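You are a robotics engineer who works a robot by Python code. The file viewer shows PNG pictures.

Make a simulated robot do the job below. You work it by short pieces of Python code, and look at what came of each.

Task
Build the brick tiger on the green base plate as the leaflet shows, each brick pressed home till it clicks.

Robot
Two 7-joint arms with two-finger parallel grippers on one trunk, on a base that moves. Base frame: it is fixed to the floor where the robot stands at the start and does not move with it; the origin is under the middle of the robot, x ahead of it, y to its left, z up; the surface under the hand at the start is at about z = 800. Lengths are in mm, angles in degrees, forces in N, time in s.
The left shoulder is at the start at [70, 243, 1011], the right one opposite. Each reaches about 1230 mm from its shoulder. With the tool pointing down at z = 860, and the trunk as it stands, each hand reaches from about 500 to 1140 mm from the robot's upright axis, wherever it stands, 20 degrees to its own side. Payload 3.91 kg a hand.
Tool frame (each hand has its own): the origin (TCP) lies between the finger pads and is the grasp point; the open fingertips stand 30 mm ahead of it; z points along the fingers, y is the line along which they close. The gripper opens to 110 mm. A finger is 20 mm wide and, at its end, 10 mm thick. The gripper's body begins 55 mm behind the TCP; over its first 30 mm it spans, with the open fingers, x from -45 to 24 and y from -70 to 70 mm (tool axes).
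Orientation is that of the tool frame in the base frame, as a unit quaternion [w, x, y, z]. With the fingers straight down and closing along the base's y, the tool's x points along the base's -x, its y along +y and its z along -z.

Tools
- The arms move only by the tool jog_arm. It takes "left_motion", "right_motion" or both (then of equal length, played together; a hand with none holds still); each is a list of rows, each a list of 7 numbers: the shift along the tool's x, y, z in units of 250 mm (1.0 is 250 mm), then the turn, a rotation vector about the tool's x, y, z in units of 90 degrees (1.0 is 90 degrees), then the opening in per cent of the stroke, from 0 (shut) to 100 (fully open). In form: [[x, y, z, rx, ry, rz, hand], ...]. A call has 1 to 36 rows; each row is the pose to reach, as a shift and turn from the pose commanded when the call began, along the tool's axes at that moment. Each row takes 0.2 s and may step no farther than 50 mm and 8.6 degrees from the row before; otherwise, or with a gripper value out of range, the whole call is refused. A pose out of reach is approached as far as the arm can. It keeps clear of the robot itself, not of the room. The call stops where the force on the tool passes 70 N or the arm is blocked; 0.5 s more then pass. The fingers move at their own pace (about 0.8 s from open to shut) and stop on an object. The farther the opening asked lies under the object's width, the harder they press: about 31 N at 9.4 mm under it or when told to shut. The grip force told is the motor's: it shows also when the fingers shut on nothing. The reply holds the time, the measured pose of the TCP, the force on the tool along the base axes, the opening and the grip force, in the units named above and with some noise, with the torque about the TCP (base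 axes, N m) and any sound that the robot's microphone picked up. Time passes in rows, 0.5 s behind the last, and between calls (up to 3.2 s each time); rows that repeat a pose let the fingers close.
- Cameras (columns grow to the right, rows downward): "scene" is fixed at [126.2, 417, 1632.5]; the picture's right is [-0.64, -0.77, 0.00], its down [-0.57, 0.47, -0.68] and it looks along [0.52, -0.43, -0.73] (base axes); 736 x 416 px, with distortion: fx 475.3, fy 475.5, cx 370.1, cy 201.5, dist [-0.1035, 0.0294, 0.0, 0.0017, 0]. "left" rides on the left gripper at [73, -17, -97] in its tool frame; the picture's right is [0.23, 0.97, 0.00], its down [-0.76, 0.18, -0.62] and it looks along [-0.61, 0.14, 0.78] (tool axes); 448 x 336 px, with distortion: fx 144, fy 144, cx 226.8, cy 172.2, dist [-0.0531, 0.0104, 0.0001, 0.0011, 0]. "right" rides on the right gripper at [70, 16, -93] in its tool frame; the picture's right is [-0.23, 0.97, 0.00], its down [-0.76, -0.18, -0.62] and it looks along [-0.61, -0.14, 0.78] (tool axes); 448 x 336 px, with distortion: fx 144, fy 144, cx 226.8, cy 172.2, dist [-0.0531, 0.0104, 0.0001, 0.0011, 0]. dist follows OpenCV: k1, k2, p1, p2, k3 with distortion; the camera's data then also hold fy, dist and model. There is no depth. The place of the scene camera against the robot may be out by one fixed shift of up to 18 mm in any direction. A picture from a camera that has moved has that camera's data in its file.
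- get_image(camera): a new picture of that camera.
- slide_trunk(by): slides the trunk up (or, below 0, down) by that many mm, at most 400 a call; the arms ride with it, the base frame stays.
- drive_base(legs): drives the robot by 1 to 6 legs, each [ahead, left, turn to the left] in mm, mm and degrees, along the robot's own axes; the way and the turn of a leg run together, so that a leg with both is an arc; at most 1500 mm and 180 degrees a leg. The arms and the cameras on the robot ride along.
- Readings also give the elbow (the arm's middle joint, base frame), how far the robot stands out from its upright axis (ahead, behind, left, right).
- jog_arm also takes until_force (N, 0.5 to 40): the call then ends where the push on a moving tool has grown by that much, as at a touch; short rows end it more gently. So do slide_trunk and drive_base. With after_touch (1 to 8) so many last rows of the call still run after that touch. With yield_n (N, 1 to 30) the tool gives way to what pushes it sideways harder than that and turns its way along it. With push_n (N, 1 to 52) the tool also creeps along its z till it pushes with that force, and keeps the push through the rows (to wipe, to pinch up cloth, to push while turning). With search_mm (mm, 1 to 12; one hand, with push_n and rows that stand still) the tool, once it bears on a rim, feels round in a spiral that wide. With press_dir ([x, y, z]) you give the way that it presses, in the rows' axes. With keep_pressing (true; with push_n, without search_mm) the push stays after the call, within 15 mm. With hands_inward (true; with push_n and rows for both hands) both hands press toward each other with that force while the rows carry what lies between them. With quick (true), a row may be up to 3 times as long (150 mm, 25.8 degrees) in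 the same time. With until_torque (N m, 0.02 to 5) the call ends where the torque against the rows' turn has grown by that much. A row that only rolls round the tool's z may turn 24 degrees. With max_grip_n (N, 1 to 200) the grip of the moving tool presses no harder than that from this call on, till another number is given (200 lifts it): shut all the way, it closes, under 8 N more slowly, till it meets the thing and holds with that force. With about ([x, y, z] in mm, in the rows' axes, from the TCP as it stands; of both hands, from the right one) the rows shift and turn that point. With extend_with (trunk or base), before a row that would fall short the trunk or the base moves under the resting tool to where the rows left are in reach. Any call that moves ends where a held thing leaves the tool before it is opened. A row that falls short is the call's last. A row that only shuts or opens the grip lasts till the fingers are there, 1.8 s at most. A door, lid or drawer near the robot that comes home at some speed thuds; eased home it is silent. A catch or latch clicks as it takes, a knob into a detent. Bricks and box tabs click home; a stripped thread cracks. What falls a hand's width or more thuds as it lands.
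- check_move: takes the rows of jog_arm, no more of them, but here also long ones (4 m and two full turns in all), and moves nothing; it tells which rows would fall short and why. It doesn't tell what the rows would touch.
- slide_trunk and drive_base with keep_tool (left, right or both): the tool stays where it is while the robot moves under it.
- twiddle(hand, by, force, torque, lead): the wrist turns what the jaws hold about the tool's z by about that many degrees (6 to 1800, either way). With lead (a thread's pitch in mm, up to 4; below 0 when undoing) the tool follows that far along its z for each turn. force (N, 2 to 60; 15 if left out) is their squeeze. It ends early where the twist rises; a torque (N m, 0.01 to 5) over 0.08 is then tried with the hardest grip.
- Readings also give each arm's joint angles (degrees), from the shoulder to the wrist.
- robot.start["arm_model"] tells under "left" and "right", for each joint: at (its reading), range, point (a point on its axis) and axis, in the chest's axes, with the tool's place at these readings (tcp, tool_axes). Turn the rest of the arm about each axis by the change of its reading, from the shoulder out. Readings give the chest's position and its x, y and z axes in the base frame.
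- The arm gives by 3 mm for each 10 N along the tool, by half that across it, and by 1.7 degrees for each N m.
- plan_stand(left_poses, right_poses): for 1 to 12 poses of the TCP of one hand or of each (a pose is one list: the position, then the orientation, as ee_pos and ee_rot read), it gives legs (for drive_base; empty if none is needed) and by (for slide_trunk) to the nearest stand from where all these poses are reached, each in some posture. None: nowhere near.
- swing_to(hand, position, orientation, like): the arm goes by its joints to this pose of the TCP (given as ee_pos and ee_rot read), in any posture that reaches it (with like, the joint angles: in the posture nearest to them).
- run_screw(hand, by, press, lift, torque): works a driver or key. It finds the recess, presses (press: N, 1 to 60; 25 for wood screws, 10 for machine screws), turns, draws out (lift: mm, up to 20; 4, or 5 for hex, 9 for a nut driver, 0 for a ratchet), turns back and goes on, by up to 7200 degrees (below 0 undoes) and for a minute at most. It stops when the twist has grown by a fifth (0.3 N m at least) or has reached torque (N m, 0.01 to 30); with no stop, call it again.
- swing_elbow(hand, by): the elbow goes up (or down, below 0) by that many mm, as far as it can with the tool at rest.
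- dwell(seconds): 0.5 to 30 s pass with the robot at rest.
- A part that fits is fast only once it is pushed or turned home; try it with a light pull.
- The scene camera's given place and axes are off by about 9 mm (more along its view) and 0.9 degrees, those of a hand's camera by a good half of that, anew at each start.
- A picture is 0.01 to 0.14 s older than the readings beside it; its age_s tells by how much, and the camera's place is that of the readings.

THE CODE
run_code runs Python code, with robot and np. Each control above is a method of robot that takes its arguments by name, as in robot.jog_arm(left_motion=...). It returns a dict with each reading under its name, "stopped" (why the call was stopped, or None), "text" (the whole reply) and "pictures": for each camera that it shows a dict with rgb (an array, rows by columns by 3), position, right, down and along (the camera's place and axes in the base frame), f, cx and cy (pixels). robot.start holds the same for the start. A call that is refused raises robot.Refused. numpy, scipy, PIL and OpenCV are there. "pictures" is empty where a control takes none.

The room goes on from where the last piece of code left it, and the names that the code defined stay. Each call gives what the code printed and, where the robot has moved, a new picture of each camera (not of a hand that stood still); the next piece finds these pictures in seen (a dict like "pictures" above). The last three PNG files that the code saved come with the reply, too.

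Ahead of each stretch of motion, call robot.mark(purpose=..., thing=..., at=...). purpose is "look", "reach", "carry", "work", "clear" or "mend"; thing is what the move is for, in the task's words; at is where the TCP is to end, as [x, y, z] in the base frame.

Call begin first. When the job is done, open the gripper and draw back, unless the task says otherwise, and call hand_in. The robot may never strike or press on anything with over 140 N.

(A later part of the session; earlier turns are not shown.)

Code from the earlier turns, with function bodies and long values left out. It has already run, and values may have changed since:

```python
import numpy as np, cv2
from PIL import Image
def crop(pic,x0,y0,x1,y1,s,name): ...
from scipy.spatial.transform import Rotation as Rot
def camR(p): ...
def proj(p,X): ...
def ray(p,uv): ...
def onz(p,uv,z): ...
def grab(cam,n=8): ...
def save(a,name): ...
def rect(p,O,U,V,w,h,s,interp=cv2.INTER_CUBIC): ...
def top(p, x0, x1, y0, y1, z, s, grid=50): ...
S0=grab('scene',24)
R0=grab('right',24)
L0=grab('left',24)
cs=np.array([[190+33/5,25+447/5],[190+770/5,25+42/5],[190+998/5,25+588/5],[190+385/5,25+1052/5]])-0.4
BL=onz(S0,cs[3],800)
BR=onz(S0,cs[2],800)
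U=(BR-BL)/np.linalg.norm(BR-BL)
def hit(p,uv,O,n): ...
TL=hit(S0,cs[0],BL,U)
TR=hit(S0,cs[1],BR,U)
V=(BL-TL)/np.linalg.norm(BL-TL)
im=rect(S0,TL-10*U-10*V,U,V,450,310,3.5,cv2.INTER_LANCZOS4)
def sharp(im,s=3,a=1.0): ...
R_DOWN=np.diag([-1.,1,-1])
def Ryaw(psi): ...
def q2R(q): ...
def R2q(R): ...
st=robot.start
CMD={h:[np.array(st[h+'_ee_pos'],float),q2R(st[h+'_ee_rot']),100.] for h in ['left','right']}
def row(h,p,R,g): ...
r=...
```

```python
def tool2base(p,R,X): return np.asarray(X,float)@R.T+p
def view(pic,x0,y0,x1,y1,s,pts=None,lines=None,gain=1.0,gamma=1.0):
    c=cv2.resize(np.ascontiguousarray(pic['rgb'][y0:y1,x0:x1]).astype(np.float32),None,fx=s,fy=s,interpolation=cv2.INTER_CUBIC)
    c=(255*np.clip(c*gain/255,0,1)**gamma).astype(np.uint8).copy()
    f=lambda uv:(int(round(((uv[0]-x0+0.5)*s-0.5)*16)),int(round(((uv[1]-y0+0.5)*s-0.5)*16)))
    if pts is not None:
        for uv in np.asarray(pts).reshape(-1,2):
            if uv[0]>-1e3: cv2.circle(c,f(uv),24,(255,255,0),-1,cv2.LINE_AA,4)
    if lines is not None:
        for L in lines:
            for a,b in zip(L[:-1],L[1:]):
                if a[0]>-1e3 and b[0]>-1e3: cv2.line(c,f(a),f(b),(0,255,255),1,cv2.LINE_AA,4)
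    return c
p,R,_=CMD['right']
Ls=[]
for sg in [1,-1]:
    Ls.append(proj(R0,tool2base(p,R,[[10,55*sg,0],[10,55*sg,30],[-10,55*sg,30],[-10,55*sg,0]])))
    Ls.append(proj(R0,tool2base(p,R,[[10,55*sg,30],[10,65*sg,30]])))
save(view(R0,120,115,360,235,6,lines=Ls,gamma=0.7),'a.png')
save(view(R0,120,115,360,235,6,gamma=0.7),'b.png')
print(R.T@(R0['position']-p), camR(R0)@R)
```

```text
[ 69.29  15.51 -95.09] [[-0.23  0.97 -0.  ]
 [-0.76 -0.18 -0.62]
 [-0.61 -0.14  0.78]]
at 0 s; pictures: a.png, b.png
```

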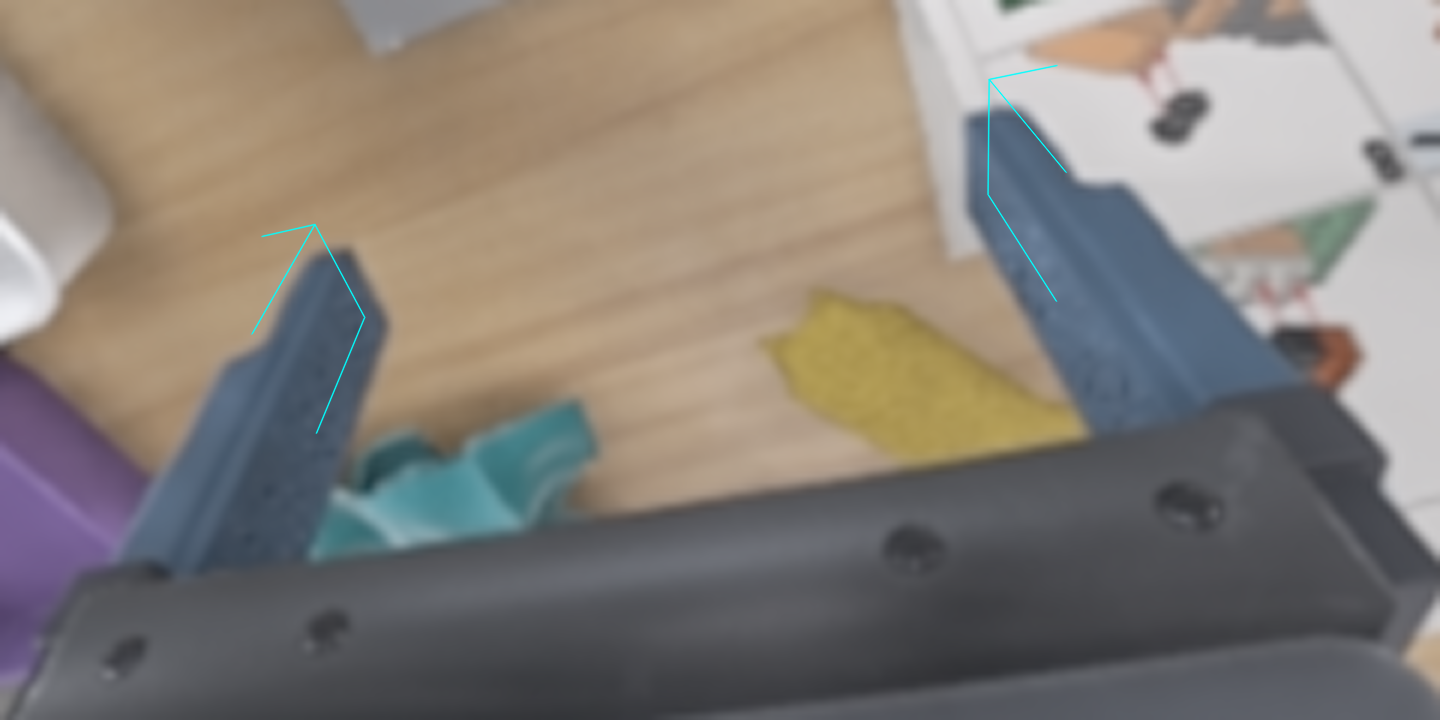

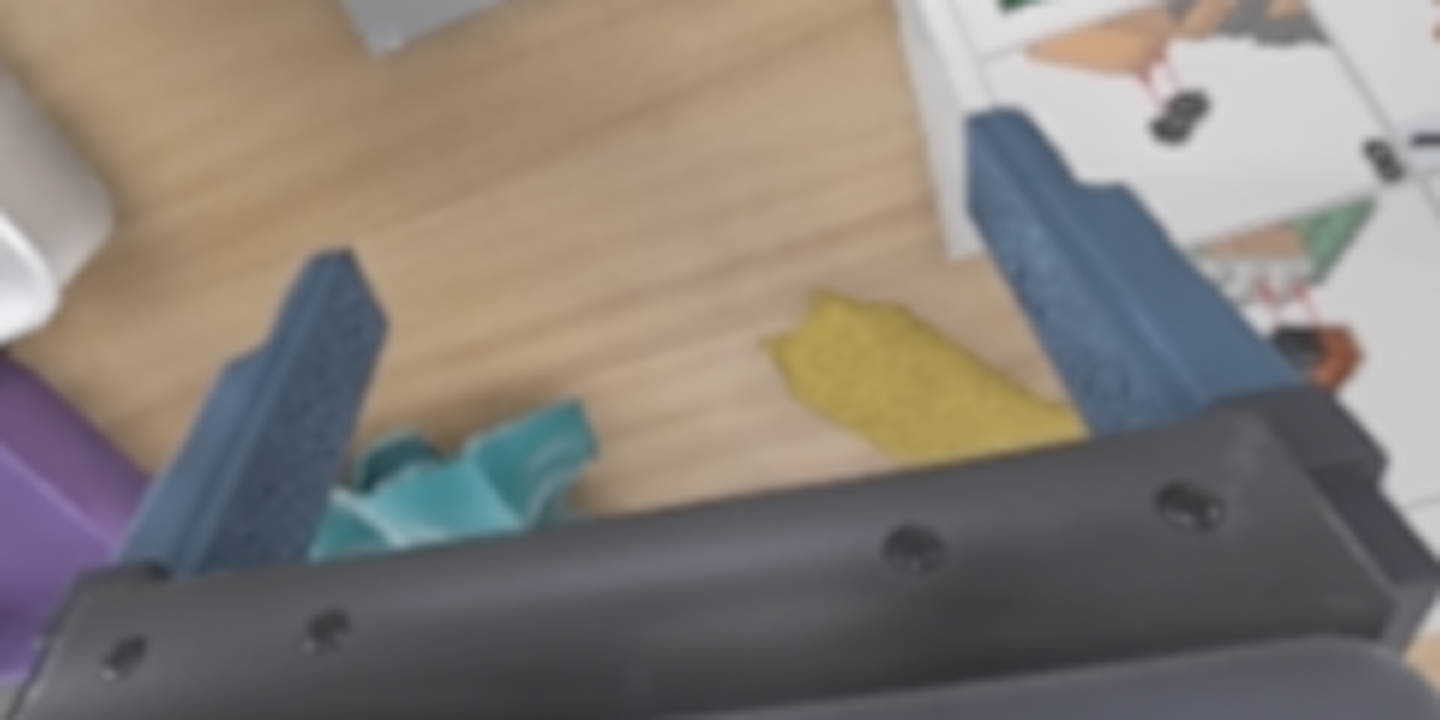

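```python
rs=[robot.get_image(camera='right')['pictures']['right'] for i in range(6)]
for r in rs: print(r['position'],r['along']*1000,r['age_s'],r['rgb'].mean())
print(np.std([r['rgb'].astype(float) for r in rs],0).mean())
AM=st['arm_model']
def fk(h,q,chest_p=None,chest_R=None):
    m=AM[h]; T=np.eye(4); pts=[];axs=[]
    for i in range(7):
        a=np.array(m['axis'][i]); a=a/np.linalg.norm(a); c=np.array(m['point'][i])
        pts.append(T[:3,:3]@c+T[:3,3]); axs.append(T[:3,:3]@a)
        Ri=Rot.from_rotvec(a*np.radians(q[i]-m['at'][i])).as_matrix()
        Ti=np.eye(4);Ti[:3,:3]=Ri;Ti[:3,3]=c-Ri@c; T=T@Ti
    p=T[:3,:3]@np.array(m['tcp'])+T[:3,3]; R=T[:3,:3]@np.array(m['tool_axes']).T
    cp=np.array(st['chest position']) if chest_p is None else chest_p; cR=np.array(st['chest axes']).T
    return cp+cR@p,cR@R,np.array(pts)@cR.T+cp,np.array(axs)@cR.T
print(fk('right',AM['right']['at'])[:3])
def ik_path(h,q,p1,R1,n=30):
    q=np.array(q,float); p0,R0_,_,_=fk(h,q); rv=Rot.from_matrix(R1@R0_.T).as_rotvec()
    rg=np.array(AM[h]['range'])
    for t in np.linspace(0,1,n+1)[1:]:
        pt=p0+(np.array(p1)-p0)*t; Rt=Rot.from_rotvec(rv*t).as_matrix()@R0_
        for k in range(6):
            p,R,pts,axs=fk(h,q)
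            J=np.vstack([np.cross(axs,p-pts).T,axs.T*300])
            e=np.r_[pt-p,300*Rot.from_matrix(Rt@R.T).as_rotvec()]
            q=np.clip(q+np.degrees(np.linalg.pinv(J)@e),rg[:,0],rg[:,1])
    p,R,pts,axs=fk(h,q)
    return q,pts[3],np.linalg.norm(p-p1)
q=AM['right']['at']
for p,psi in [([797,-265,835],-68),([500,190,840],-81),([705,-130,835],-33),([505,125,840],-81),([705,0,832],-145),([500,155,900],-81),([665,225,835],-62),([672,-432,835],-7),([505,125,930],9)]:
    q,el,e=ik_path('right',q,p,Ryaw(psi)); print(p,psi,q,el,round(e,1))
```

```text
[ 760.6 -297.7 1170.1] [ 606.6 -143.1 -782. ] 0.031 109.71274225836167
[ 760.6 -297.7 1170.1] [ 606.6 -143.1 -782. ] 0.031 105.65191857993197
[ 760.6 -297.7 1170.1] [ 606.6 -143.1 -782. ] 0.031 112.25403690121883
[ 760.6 -297.7 1170.1] [ 606.6 -143.1 -782. ] 0.031 106.43021231930273
[ 760.6 -297.7 1170.1] [ 606.6 -143.1 -782. ] 0.031 107.69760886125283
[ 760.6 -297.7 1170.1] [ 606.6 -143.1 -782. ] 0.031 120.0334732851474
4.918320300654037
(array([ 818.68, -312.38, 1085.59]), array([[-1.  , -0.  ,  0.01],
       [-0.  ,  1.  , -0.  ],
       [-0.01, -0.  , -1.  ]]), array([[  69.91, -154.5 , 1011.53],
       [  69.91, -241.1 , 1011.55],
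       [ 183.6 , -356.5 , 1020.31],
       [ 472.08, -601.68, 1056.78],
       [ 599.72, -527.36, 1127.93],
       [ 816.86, -312.22, 1275.61],
       [ 817.39, -312.23, 1220.6 ]]))
[797, -265, 835] -68 [ 78.4   47.97 -72.68  99.75 -96.26  99.77 -61.93] [ 452.59 -619.06  944.3 ] 0.0
[500, 190, 840] -81 [ 78.68   8.6  -78.16 116.79 -95.65 103.97   7.32] [ 601.02 -286.1   913.05] 0.0
[705, -130, 835] -33 [ 78.77  41.69 -74.57 111.87 -94.91 100.4  -78.41] [ 491.23 -574.1   938.  ] 0.0
[505, 125, 840] -81 [ 78.35  15.85 -77.24 122.17 -94.6  103.94   5.5 ] [ 590.75 -353.98  912.61] 0.0
[705, 0, 832] -145 [ 77.11  28.08 -73.2  106.95 -98.   103.34  41.26] [ 553.7  -464.31  911.88] 0.0
[500, 155, 900] -81 [ 81.96  11.43 -73.67 119.39 -89.76 106.66   7.85] [ 603.18 -313.4   946.79] 0.0
[665, 225, 835] -62 [ 81.09   6.25 -78.7   95.3  -98.01 100.99 -30.61] [ 606.03 -263.81  934.96] 0.0
[672, -432, 835] -7 [  76.49   70.52  -72.43  113.71  -92.18   96.2  -130.62] [ 280.3  -739.13  972.54] 0.0
[505, 125, 930] 9 [ 87.87  15.58 -75.12 120.86 -84.34 103.32 -83.33] [ 600.42 -351.8  1001.44] 0.0
at 0 s; pictures: none, as the robot has not moved
```

```python
def tri(obs):
    A=np.zeros((3,3));b=np.zeros(3)
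    for p,uv in obs:
        d=ray(p,uv)[0]; M=np.eye(3)-np.outer(d,d); A+=M; b+=M@p['position']
    X=np.linalg.solve(A,b); return X,[np.linalg.norm(proj(p,X)-uv) for p,uv in obs]
print(tri([(S0,[471,61]),(R0,[138,152])]))
print(tri([(S0,[516,26]),(R0,[57,197])]))
print(tri([(S0,[444.5,105.5]),(R0,[183,124.5])]))
print(onz(S0,[[471,61],[516,26],[583,112],[610,85]],860))
save(view(S0,420,0,680,180,5),'a.png')
```

```text
(array([ 838.42, -497.4 ,  956.12]), [np.float64(7.466131878807792), np.float64(12.860960024663761)])
(array([ 958.22, -898.52,  887.99]), [np.float64(1.0394124631979205), np.float64(1.2838787632683004)])
(array([ 845.2 , -431.54,  843.73]), [np.float64(3.9560452882146944), np.float64(5.115557031086743)])
[[ 934.28 -654.21  860.  ]
 [ 993.87 -954.64  860.  ]
 [ 562.36 -701.41  860.  ]
 [ 586.49 -885.96  860.  ]]
at 0 s; pictures: a.png
```

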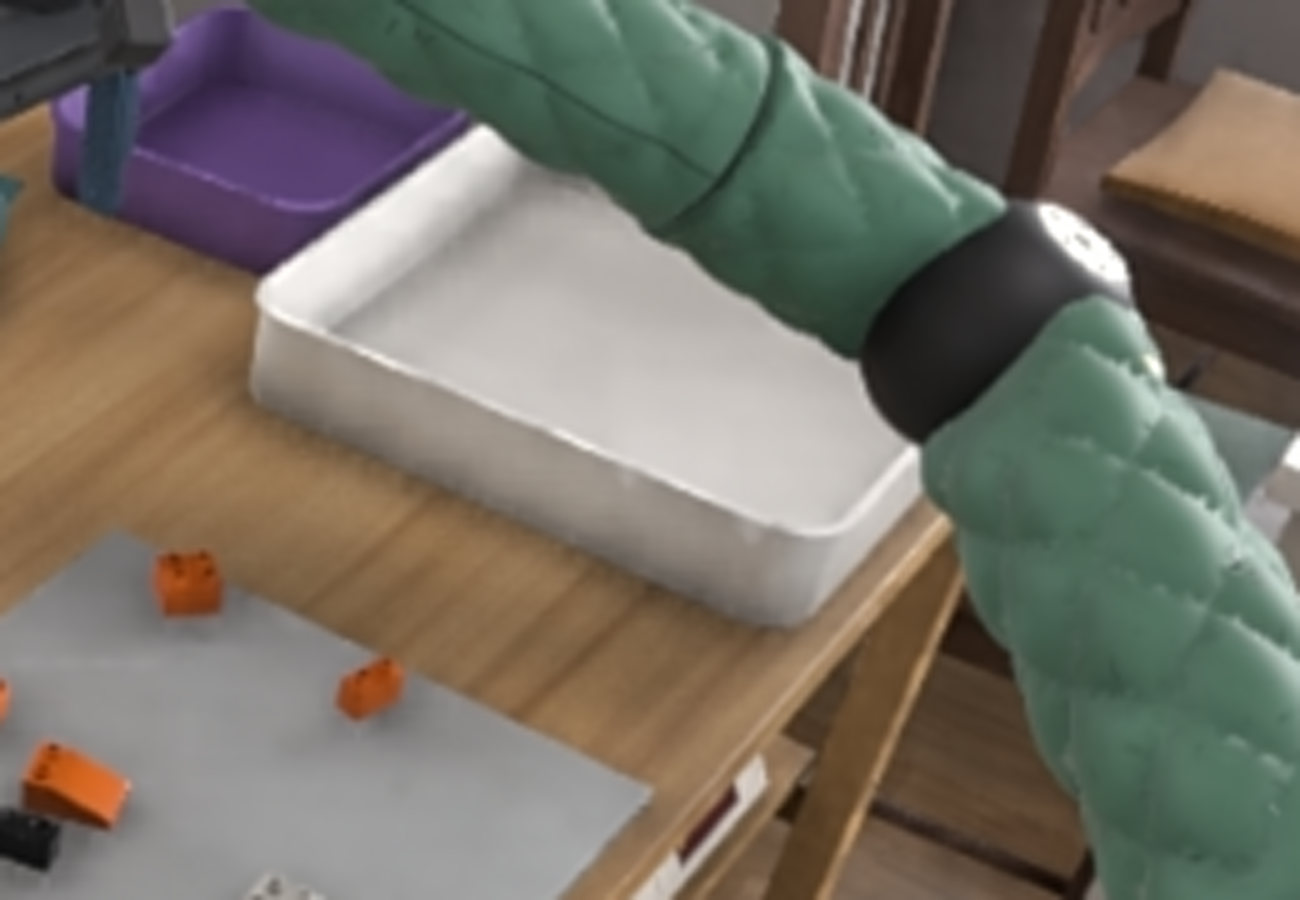

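```python
CMD['right'][1]=Ryaw(0); CMD['left'][1]=Ryaw(0)
LOG=[]; VIEWS=[]
def yaw_of(R): return np.degrees(np.arctan2(-R[1,0],-R[0,0]))
def plan(h,wps,vmax=42.,wmax=7.8,blend=0,minrows=2):
    # wps: list of (pos,R or yaw,opening mm); smooth rows through them
    p0,R0_,g0=CMD[h]
    K=[(p0,R0_,g0)]+[(np.array(p,float),Ryaw(R) if np.isscalar(R) else R,g/1.1) for p,R,g in wps]
    S=[]
    for (pa,Ra,ga),(pb,Rb,gb) in zip(K[:-1],K[1:]):
        va=Rot.from_matrix(R0_.T@Ra).as_rotvec(degrees=True); vb=Rot.from_matrix(R0_.T@Rb).as_rotvec(degrees=True)
        n=max(2,int(40*max(np.linalg.norm(pb-pa)/42.,np.linalg.norm(vb-va)/7.8)))
        t=np.linspace(0,1,n,endpoint=False)[:,None]
        S.append(np.r_[pa,va,ga]*(1-t)+np.r_[pb,vb,gb]*t)
    S=np.vstack(S+[np.r_[pb,vb,gb][None]])
    if blend:
        k=int(blend); Sp=np.vstack([S[:1]]*(2*k)+[S]+[S[-1:]]*(2*k))
        S=np.stack([np.convolve(Sp[:,i],np.ones(2*k+1)/(2*k+1),'valid') for i in range(7)],1)
    d=np.diff(S,axis=0); c=np.r_[0,np.cumsum(np.maximum(np.linalg.norm(d[:,:3],axis=1)/vmax,np.linalg.norm(d[:,3:6],axis=1)/wmax)+1e-9)]
    n=minrows
    while True:
        v=np.minimum(1,np.minimum(np.arange(n)+0.8,np.arange(n)[::-1]+0.6)/2.0)
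        if v.sum()>=c[-1]: break
        n+=1
    s=np.cumsum(v)/v.sum()*c[-1]
    Q=np.stack([np.interp(s,c,S[:,i]) for i in range(7)],1)
    return [(q[:3],R0_@Rot.from_rotvec(q[3:6],degrees=True).as_matrix(),float(np.clip(q[6],0,100))) for q in Q]
def report(h,r):
    R=q2R(r[h+'_ee_rot'])
    print('t',r['time_s'],'stop',r['stopped'],'pos',r[h+'_ee_pos'],'cmd',CMD[h][0],'yaw %.2f'%yaw_of(R),'tilt',np.degrees(R[:2,2]),'F',r[h+'_force'],'T',r[h+'_torque'],'w',r[h+'_gripper_width'],r[h+'_finger_force'])
    for l in r['text'].split('\n'):
        if not l.startswith(('left_','right_','time_s','trunk','robot x','stands','chest')): print('  >',l)
def run(h,poses,**kw):
    global LAST
    rows=[row(h,*q) for q in poses]
    r=robot.jog_arm(**{h+'_motion':rows},**kw)
    CMD[h]=[np.array(poses[-1][0],float),poses[-1][1],poses[-1][2]]
    LAST=r; LOG.append((h,[np.array(CMD[h][0]),CMD[h][1],CMD[h][2]],{k:v for k,v in r.items() if k!='pictures'}))
    report(h,r); return r
def go(h,wps,vmax=42.,blend=0,minrows=2,**kw): return run(h,plan(h,wps,vmax=vmax,blend=blend,minrows=minrows),**kw)
def snap(h='right',n=12):
    v=grab(h,n); v['h']=h; v['ee_p']=np.array(LAST[h+'_ee_pos'],float); v['ee_R']=q2R(LAST[h+'_ee_rot']); v['cmd_p']=CMD[h][0].copy(); v['cmd_R']=CMD[h][1].copy(); v['w']=LAST[h+'_gripper_width']
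    VIEWS.append(v); print('view',len(VIEWS)-1,'cam in tool',v['ee_R'].T@(v['position']-v['ee_p']),'rot',Rot.from_matrix(camR(v)@v['ee_R']).as_rotvec(degrees=True)); return v
LAST=st; snap('right',24)
robot.mark(purpose='reach',thing='orange 2x2 brick (hind leg)',at=[797,-265,836])
r=go('right',[([780,-262,950],-35,70)])
print(r['text'])
v=snap()
save(view(v,0,0,448,260,3),'a.png')
```

```text
view 0 cam in tool [ 69.29  15.51 -95.09] rot [ 27.51  34.59 -98.78]
t 2.8 stop None pos [779.4, -261.8, 952.5] cmd [ 780. -262.  950.] yaw -35.02 tilt [0. 0.] F [-0.2, -0.9, -1.5] T [0.0, 0.01, -0.02] w 68.9 0.0
  > right joints allow a turn about the tool's z of: [260.0, -80.0]
time_s: 2.8
left_ee_pos: [819.9, 366.6, 1085.0]
left_ee_rot: [0.0, 0.0, 1.0, 0.0]
left_force: [0.0, 0.0, 0.1]
left_torque: [0.0, -0.01, 0.02]
left_gripper_width: 109.8
left_finger_force: 0.1
left_joint angles: [96.1, 49.4, -68.8, 88.7, 93.4, -115.5, 40.7]
left_elbow: [445.7, 631.7, 1062.6]
right_ee_pos: [779.4, -261.8, 952.5]
right_ee_rot: [0.0, 0.301, 0.954, 0.0]
right_force: [-0.2, -0.9, -1.5]
right_torque: [0.0, 0.01, -0.02]
right_gripper_width: 68.9
right_finger_force: 0.0
right_joint angles: [95.6, 49.8, -82.3, 102.0, -84.3, 100.6, -92.0]
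right_elbow: [445.5, -631.4, 1055.1]
right joints allow a turn about the tool's z of: [260.0, -80.0]
trunk travel left (down, up): [-456.0, 484.0]
robot x, y, heading: [1.1, 0.2, -0.2]
stands out: [888.0, 270.0, 725.0, 719.0]
chest position: [10.1, 1.7, 1010.9]
chest axes: [[0.9999, 0.0, -0.0101], [0.0, 1.0, -0.0003], [0.0101, 0.0003, 0.9999]]
view 1 cam in tool [ 69.17  16.98 -93.  ] rot [ 27.33  34.51 -98.73]
at 3 s; pictures: scene, right, a.png
```

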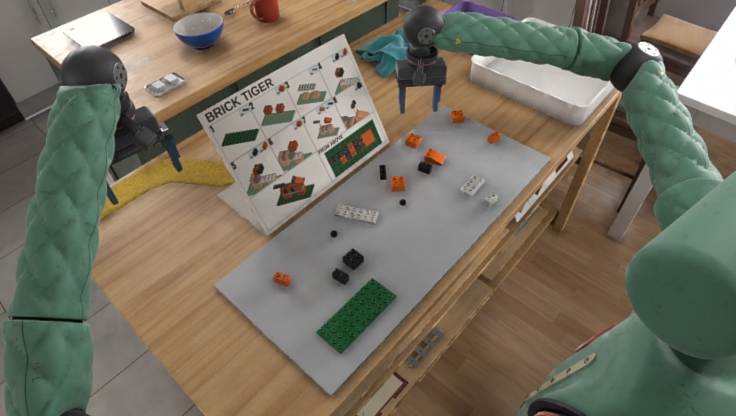

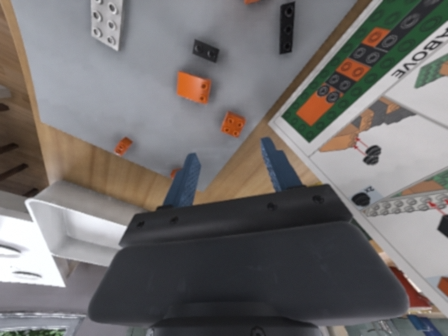

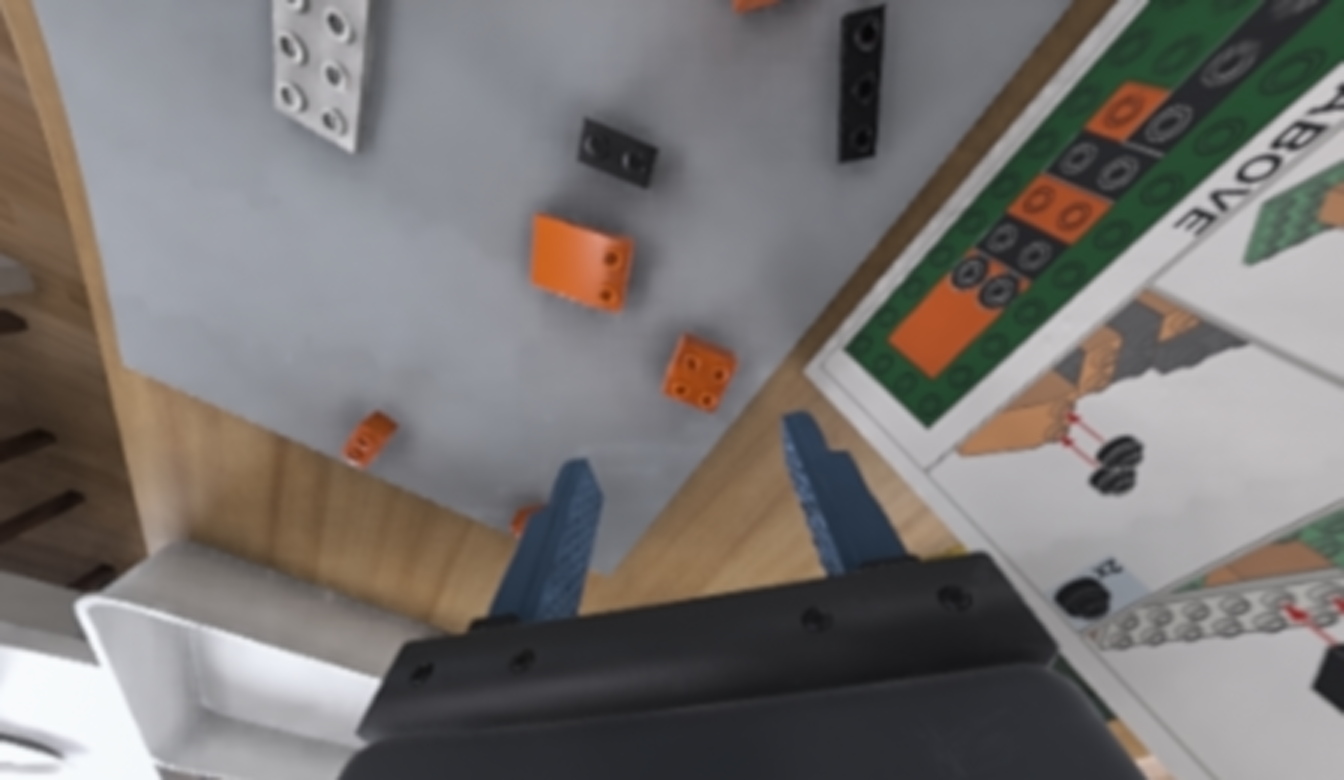

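```python
print(r['pictures'].keys())
for k,pp in r['pictures'].items(): print(k,pp['position'])
print(seen['right']['position'], v['position'], v['cmd_R'].T@(v['position']-v['cmd_p']))
V0,V1=VIEWS
save(np.hstack([top(V0,670,880,-470,-100,815,2.2),top(V1,670,880,-470,-100,815,2.2)]),'a.png')
save(np.hstack([view(V0,215,0,335,110,6),view(V1,170,30,290,140,6)]),'b.png')
```

```text
dict_keys([])
[ 732.5 -208.2 1045.5] [ 732.5 -208.2 1045.5] [ 69.77  16.83 -95.5 ]
at 3 s; pictures: a.png, b.png
```

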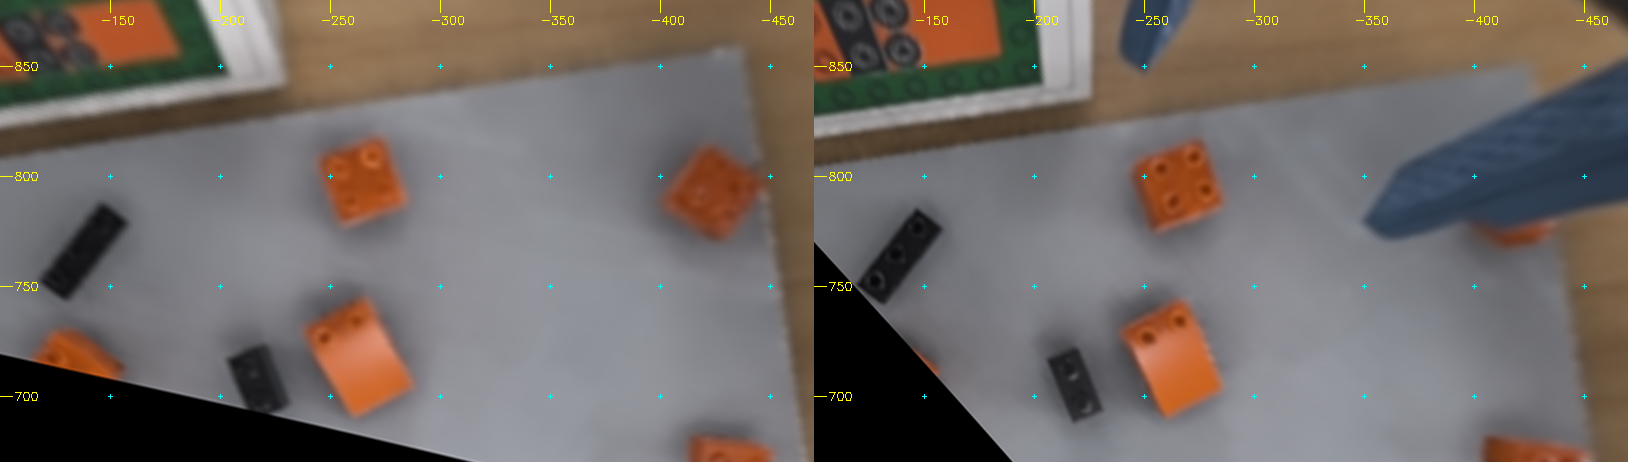

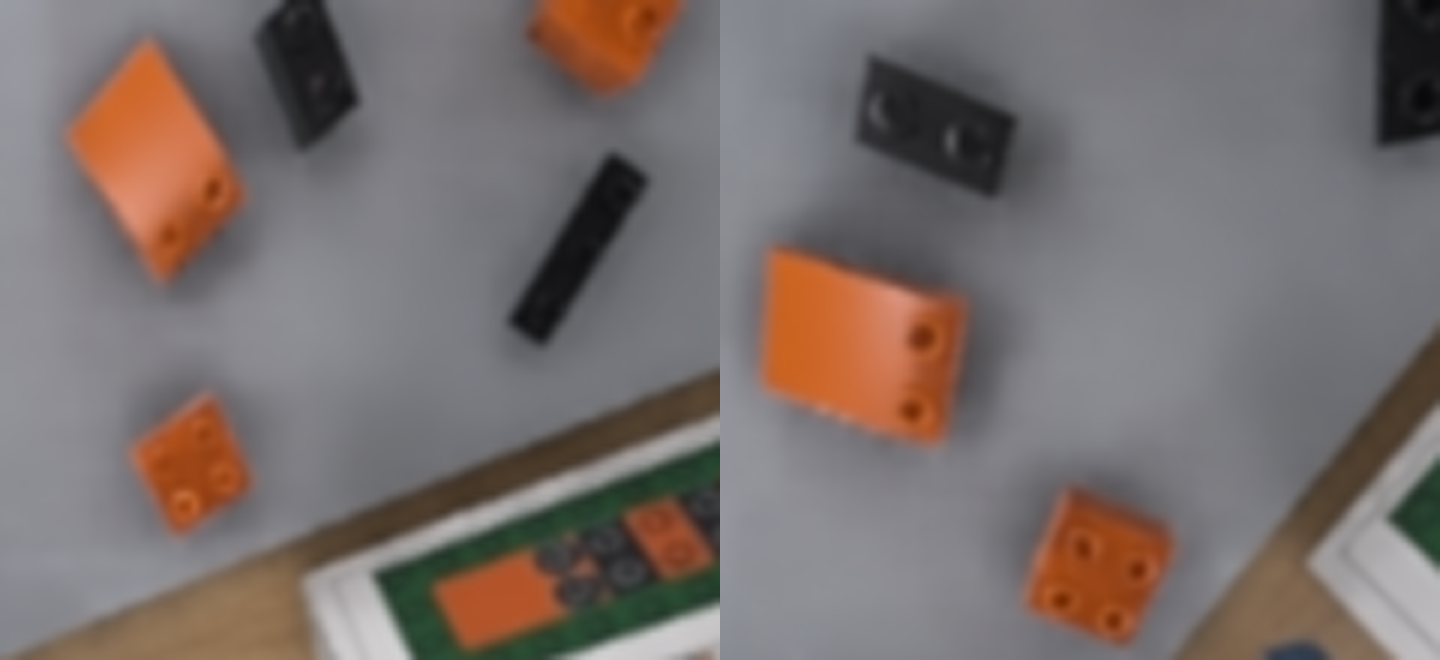

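```python
r=go('right',[([797,-265,882],-70,56)])
v=snap()
print(v['cmd_R'].T@(v['position']-v['cmd_p']))
save(view(v,0,0,448,260,3),'a.png')
```

```text
t 4.7 stop None pos [795.6, -266.5, 885.6] cmd [ 797. -265.  882.] yaw -69.89 tilt [ 0.25 -0.04] F [-0.8, 0.9, 0.6] T [0.0, 0.03, -0.03] w 56.6 0.0
  > right joints allow a turn about the tool's z of: [230.0, -110.0]
view 2 cam in tool [ 69.35  17.2  -92.98] rot [ 27.49  34.65 -98.75]
[ 68.65  14.88 -96.5 ]
at 5 s; pictures: scene, right, a.png
```

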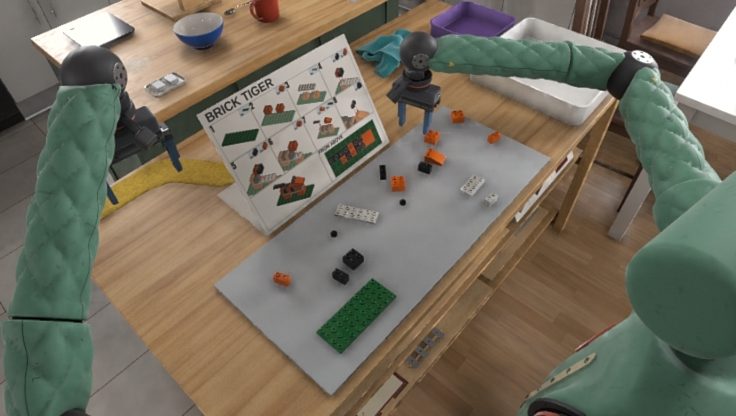

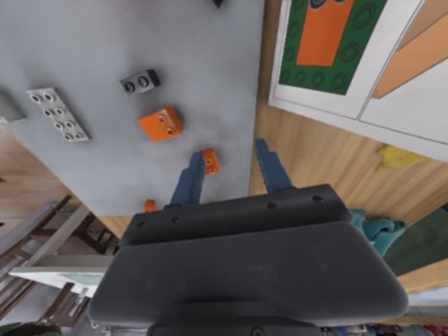

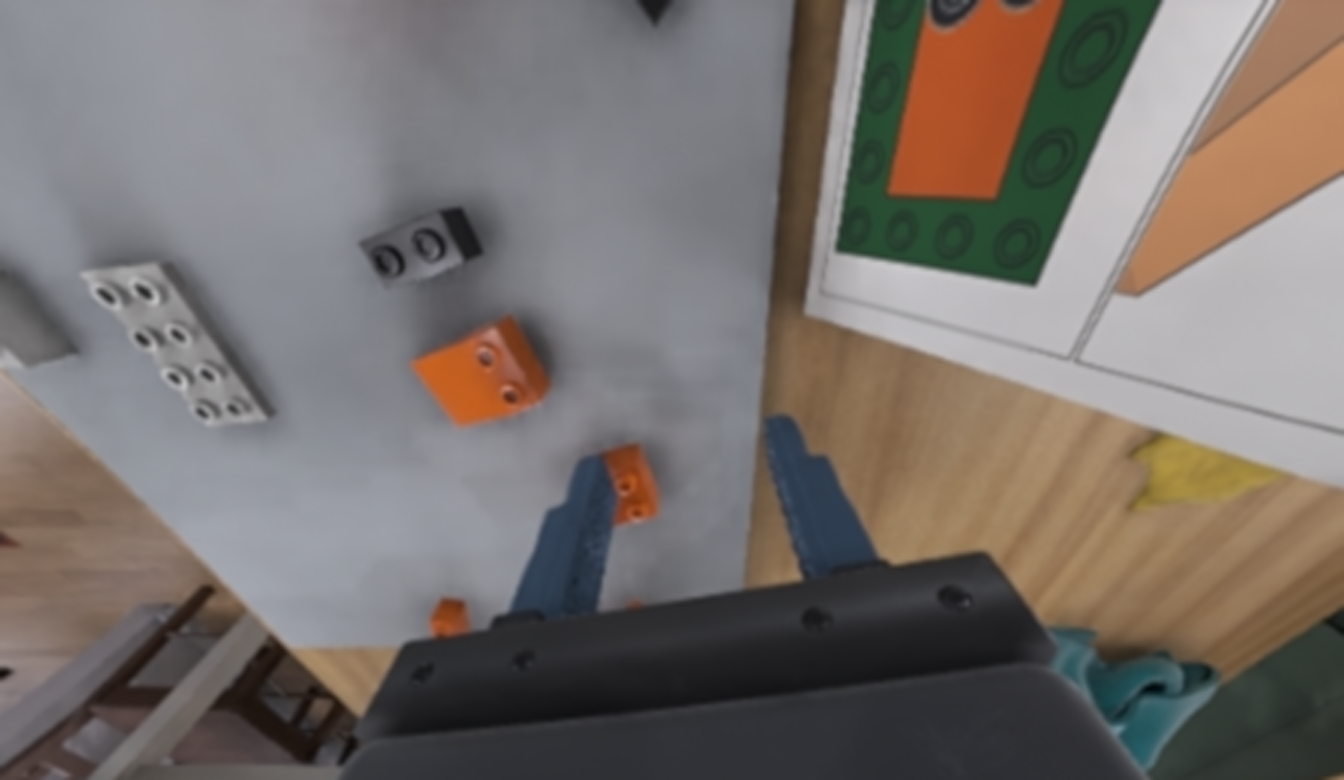

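```python
V2=VIEWS[2]
S1=grab('scene',12)
save(np.hstack([top(V1,640,880,-470,-100,815,2.2),top(V2,640,880,-470,-100,815,2.2)]),'a.png')
save(np.hstack([view(S0,370,90,510,200,5),view(S1,370,90,510,200,5)]),'b.png')
print(onz(S0,[[413,140],[431,137]],812))
```

```text
[[ 810.18 -295.96  812.  ]
 [ 788.57 -342.16  812.  ]]
at 5 s; pictures: a.png, b.png
```

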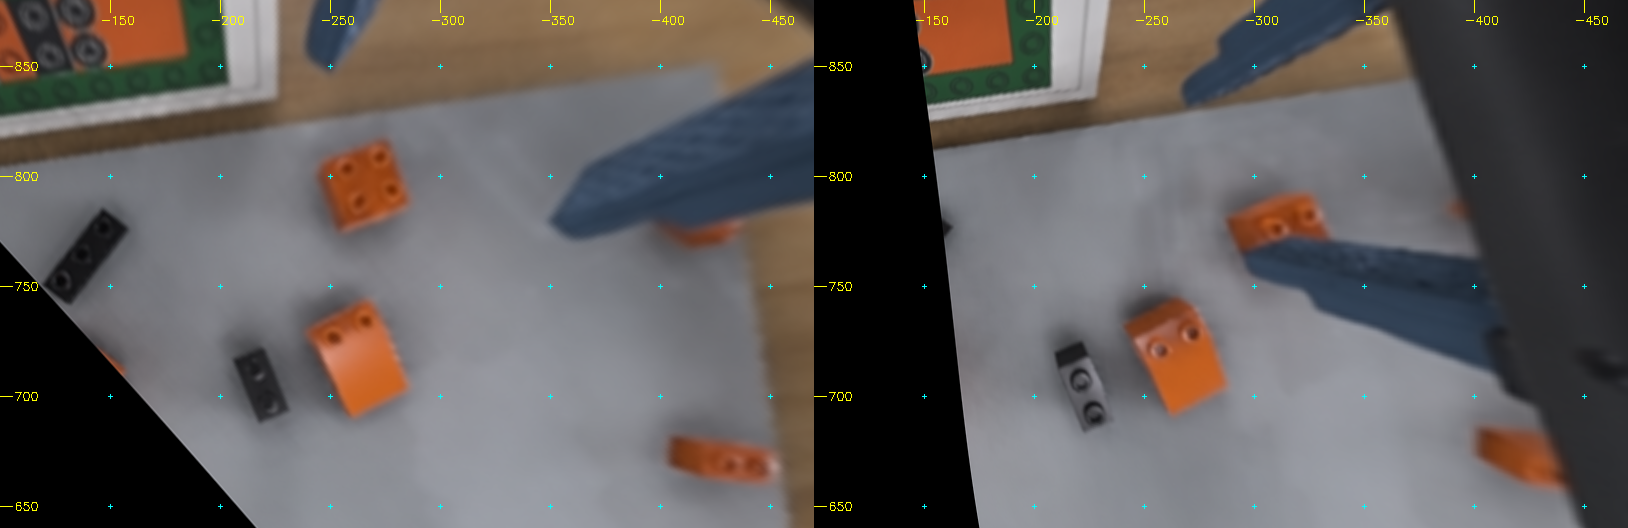

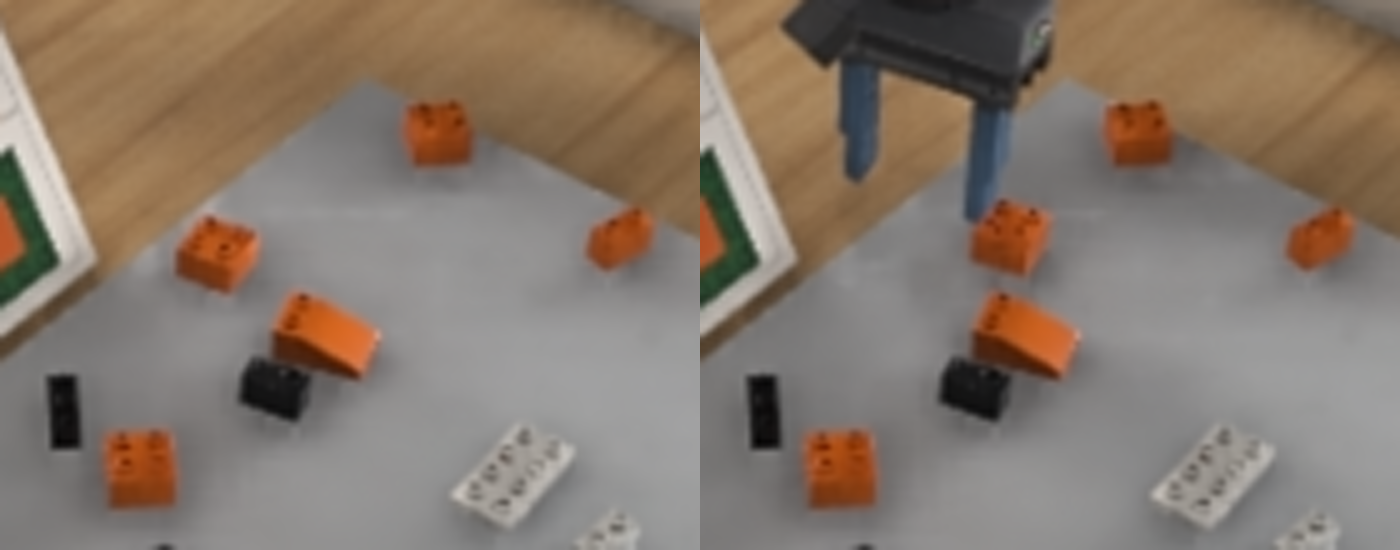

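```python
robot.mark(purpose='reach',thing='orange 2x2 brick (hind leg)',at=[776,-310,836])
r=go('right',[([776,-309,868],-71,56)])
v=snap()
print(v['cmd_R'].T@(v['position']-v['cmd_p']))
save(view(v,0,0,448,260,3),'a.png')
save(top(v,700,850,-400,-200,819,5),'b.png')
```

```text
t 5.8 stop None pos [774.8, -310.4, 870.7] cmd [ 776. -309.  868.] yaw -70.78 tilt [ 0.03 -0.16] F [0.0, 0.0, -1.0] T [0.0, -0.01, 0.0] w 56.6 0.1
  > right joints allow a turn about the tool's z of: [230.0, -110.0]
view 3 cam in tool [ 70.21  15.94 -92.  ] rot [ 27.49  34.52 -98.65]
[ 69.59  14.13 -94.5 ]
at 6 s; pictures: scene, right, a.png, b.png
```

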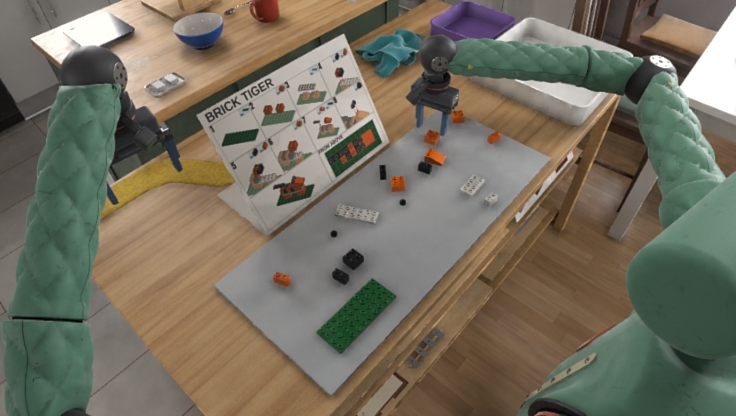

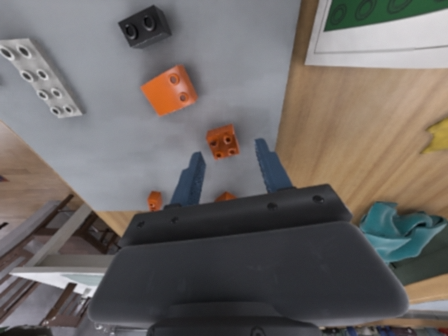

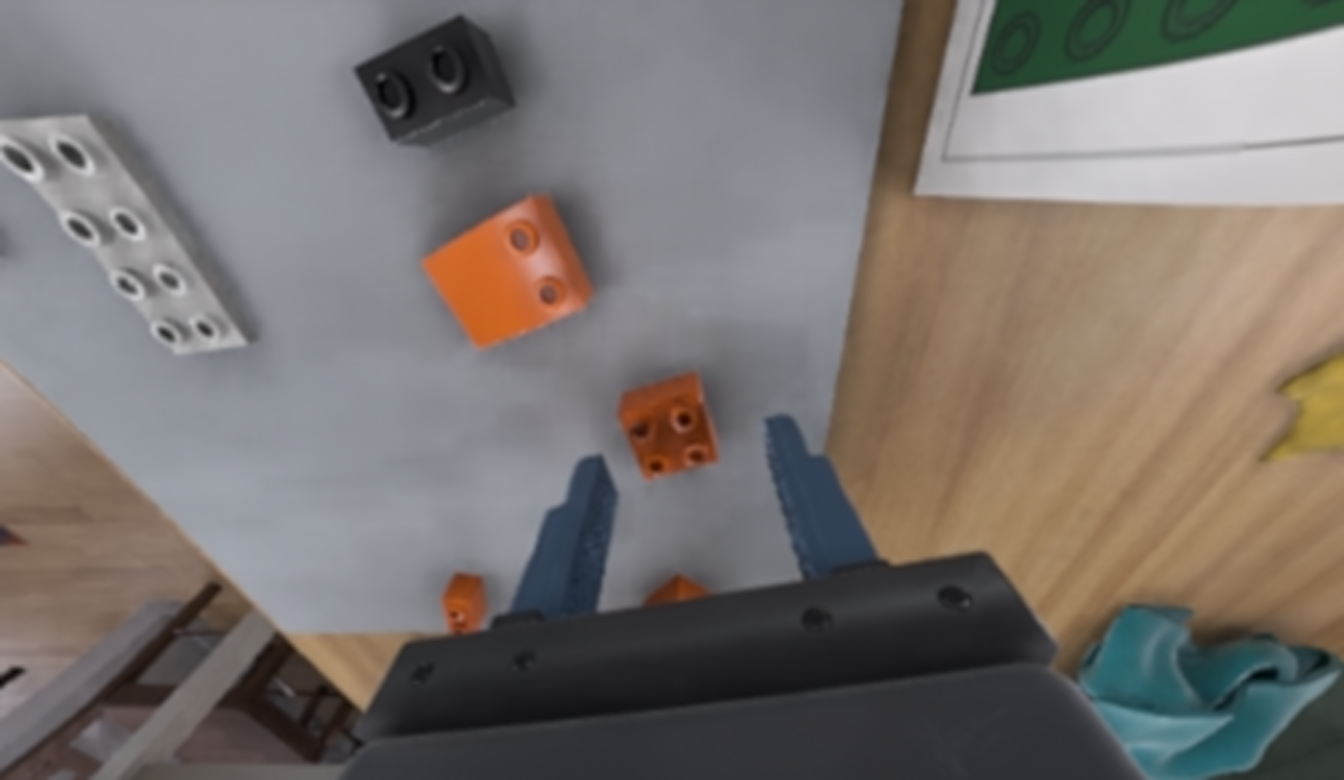

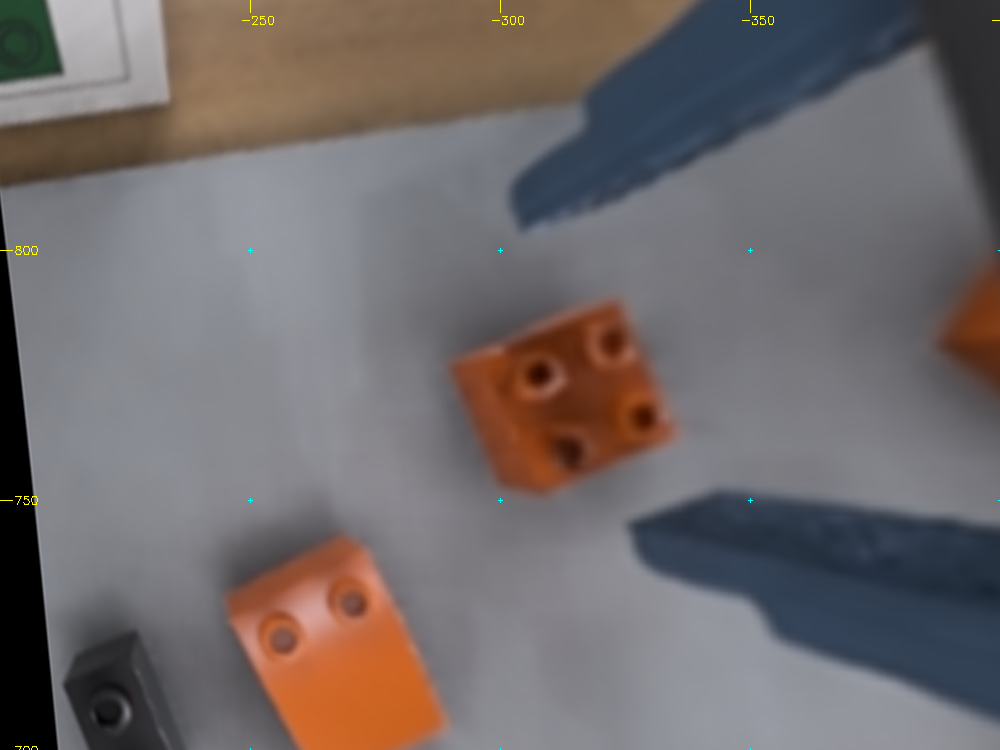

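```python
from scipy.optimize import least_squares
from scipy.ndimage import map_coordinates, gaussian_filter1d
from scipy.spatial import ConvexHull
PITCH=16.;BH=19.2;PH=6.4;SH=3.6;SR=4.8;GAP=0.2
def Rz(a): return Rot.from_euler('z',a,degrees=True).as_matrix()
def shape(nx,ny,h,slope=False,rnd=False):
    a=nx*8-GAP/2;b=ny*8-GAP/2
    if rnd:
        t=np.arange(16)*np.pi/8; Vv=np.array([[a*np.cos(u),a*np.sin(u),z] for u in t for z in (0,h)])
    elif slope: Vv=np.array([[x,y,z] for y in(-b,b) for x,z in [(-a,0),(a,0),(a,3.2),(-a+16,h),(-a,h)]])
    else: Vv=np.array([[x,y,z] for x in(-a,a) for y in(-b,b) for z in(0,h)])
    H=ConvexHull(Vv); E={}
    for s,eq in zip(H.simplices,H.equations):
        for i in range(3): E.setdefault(tuple(sorted((s[i],s[(i+1)%3]))),[]).append(eq)
    E=[(Vv[k[0]],Vv[k[1]],e[0],e[1]) for k,e in E.items() if e[0][:3]@e[1][:3]<0.999]
    studs=np.array([[(i-(nx-1)/2)*16,(j-(ny-1)/2)*16,h] for i in range(1 if slope else nx) for j in range(ny)])
    return dict(V=Vv,E=E,studs=studs,h=h,eq=H.equations)
SHP=dict(b22=shape(2,2,BH),b12=shape(1,2,BH),slope=shape(3,2,BH,True),p13=shape(3,1,PH),p24=shape(4,2,PH),p26=shape(6,2,PH),base=shape(10,4,PH),rnd=shape(1,1,PH,rnd=True))
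# nominal mount
MT0={'right':np.mean([v['ee_R'].T@(v['position']-v['ee_p']) for v in VIEWS[1:]],0)}
MR0={'right':Rot.from_matrix([camR(v)@v['ee_R'] for v in VIEWS]).mean().as_matrix()}
CAL={'right':np.zeros(6)}
def toolpose(v):
    # mean of the two reported poses
    h=v['h']; Rc=camR(v).T@MR0[h]
    R=Rot.from_matrix([Rc,v['ee_R']]).mean([2,1]).as_matrix()
    return 0.5*(v['position']-R@MT0[h])+0.5*v['ee_p'],R
def calib(v,cal=None,d=np.zeros(6)):
    h=v['h']; cal=CAL[h] if cal is None else cal
    p,R=toolpose(v) if 'tp' not in v else v['tp']
    p=p+d[:3]; R=Rot.from_rotvec(d[3:],degrees=True).as_matrix()@R
    M=MR0[h]@Rot.from_rotvec(cal[3:],degrees=True).as_matrix().T@R.T
    q=dict(v); q['position']=p+R@(MT0[h]+cal[:3]); q['right'],q['down'],q['along']=M; q['tool']=(p,R); return q
def handmask(c):
    m=np.zeros((336,448),np.uint8); p,R=c['tool']; w=c['w']/2
    for sg in (1,-1):
        for (z0,z1,t) in [(8,31,10),(-56,12,15)]:
            X=np.array([[x,sg*y,z] for x in(-11,11) for y in(w-0.5,w+t) for z in(z0,z1)])
            cv2.fillConvexPoly(m,cv2.convexHull(np.round(proj(c,X@R.T+p)).astype(np.int32)),1)
    cv2.fillConvexPoly(m,np.array([[133,212],[331,182],[410,295],[410,336],[85,336],[88,300]]),1)
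    return cv2.dilate(m,np.ones((3,3),np.uint8))
def silh(c,shp,pose,step=1.5,inner=False):
    # model points (object frame) on silhouette edges with image normals
    R=Rz(pose[3]) if len(pose)==4 else pose[1]; t=np.array(pose[:3],float) if len(pose)==4 else pose[0]
    e=R.T@(c['position']-t); cen=proj(c,shp['V'].mean(0)@R.T+t); out=[];nn=[]
    for a,b,f1,f2 in shp['E']:
        v1=f1[:3]@e+f1[3]>0; v2=f2[:3]@e+f2[3]>0
        if v1==v2 and not(inner and v1): continue
        ua,ub=proj(c,np.array([a,b])@R.T+t); L=np.linalg.norm(ub-ua)
        if L>2000 or L<1: continue
        if len(shp['V'])>20: s=np.array([0.5])
        elif L<4: continue
        else: s=np.linspace(1.5/L,1-1.5/L,max(2,int(L/step)))
        X=a+(b-a)*s[:,None]; u=proj(c,X@R.T+t); d=proj(c,(X+(b-a)*0.001)@R.T+t)-u
        n=np.stack([d[:,1],-d[:,0]],1); n/=np.linalg.norm(n,axis=1,keepdims=True)+1e-12
        n*=np.sign(((u-cen)*n).sum(1))[:,None]
        out.append(X); nn.append(n)
    if not out: return np.zeros((0,3)),np.zeros((0,2)),np.zeros((0,2))
    X=np.vstack(out); return X,proj(c,X@R.T+t),np.vstack(nn)
def place(pose,X):
    return np.asarray(X)@Rz(pose[3]).T+np.array(pose[:3],float) if len(pose)==4 else np.asarray(X)@pose[1].T+pose[0]
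CIRC=np.stack([np.cos(np.linspace(0,2*np.pi,21)),np.sin(np.linspace(0,2*np.pi,21)),np.zeros(21)],1)
def inpoly(poly,u,margin=0.):
    H=cv2.convexHull(poly.astype(np.float32))
    return np.array([cv2.pointPolygonTest(H,(float(a),float(b)),True)>-margin for a,b in u],bool)
def measure(c,shp,pose,rng=3.,occ=(),thr=6.,chan=None):
    X,u,n=silh(c,shp,pose); H,W=c['rgb'].shape[:2]
    ok=(u[:,0]>3)&(u[:,0]<W-4)&(u[:,1]>3)&(u[:,1]<H-4); X,u,n=X[ok],u[ok],n[ok]
    if len(X)==0: return X,u,n
    ok=np.ones(len(X),bool)
    if 'tool' in c:
        m=handmask(c); ok&=m[np.round(u[:,1]).astype(int),np.round(u[:,0]).astype(int)]==0
    for s in shp['studs']:
        ok&=~inpoly(proj(c,place(pose,s+CIRC*SR+[0,0,SH+0.5])),u,0.7)
    for sh2,po2 in occ: ok&=~inpoly(proj(c,place(po2,sh2['V'])),u,2.)
    X,u,n=X[ok],u[ok],n[ok]
    if len(X)==0: return X,u,n
    ts=np.arange(-rng-1.5,rng+1.51,0.1); Pp=u[:,None]+n[:,None]*ts[None,:,None]
    prof=np.stack([map_coordinates(c['rgb'][...,k],[Pp[...,1],Pp[...,0]],order=3,mode='nearest') for k in range(3)],-1)
    g=gaussian_filter1d(prof,4,axis=1,order=1,mode='nearest')*10
    G=np.linalg.norm(g,axis=2) if chan is None else np.maximum(0,-g@np.array(chan,float))
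    Gw=G*np.exp(-0.5*(ts/(1.5*rng))**2)*(np.abs(ts)<=rng)
    i=Gw.argmax(1)
    for k in range(10):
        ar=np.arange(len(i)); i=np.clip(i+(G[ar,i+1]>G[ar,i])*1-(G[ar,i-1]>G[ar,i])*1,1,len(ts)-2)
    ok=(G[np.arange(len(i)),i]>thr)&(np.abs(ts[i])<=rng)
    return X[ok],(u+n*ts[i][:,None])[ok],n[ok]
def wire(c,shp,pose,studs=True):
    R=Rz(pose[3]) if len(pose)==4 else pose[1]; t=np.array(pose[:3],float) if len(pose)==4 else pose[0]
    e=R.T@(c['position']-t); L=[]
    for a,b,f1,f2 in shp['E']:
        if f1[:3]@e+f1[3]>0 or f2[:3]@e+f2[3]>0: L.append(proj(c,place(pose,a+(b-a)*np.linspace(0,1,8)[:,None])))
    if studs:
        for s in shp['studs']: L.append(proj(c,place(pose,s+CIRC*SR+[0,0,SH])))
    return L
ZT=800.
OBJ=dict(B=['b22',[773,-314,0,-69]],slope=['slope',[717,-263,0,-151]],k2=['b12',[706,-217,0,-68]],tail=['p13',[765,-133,0,-40]],w24=['p24',[598,-268,0,-81]],o2=['b12',[670,-432,0,-7]],C=['b22',[790,-423,0,-38]])
def opose(k): 
    p=list(OBJ[k][1]); p[2]+=ZT; return p
def overlay(c,keys,box=(0,0,448,230),s=3,**kw):
    L=[]
    for k in keys: L+=wire(c,SHP[OBJ[k][0]],opose(k))
    return view(c,*box,s,lines=L,**kw)
for i,nm in zip([1,2,3],'abc'): save(overlay(calib(VIEWS[i]),OBJ),nm+'.png')
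```

```text
at 6 s; pictures: a.png, b.png, c.png
```

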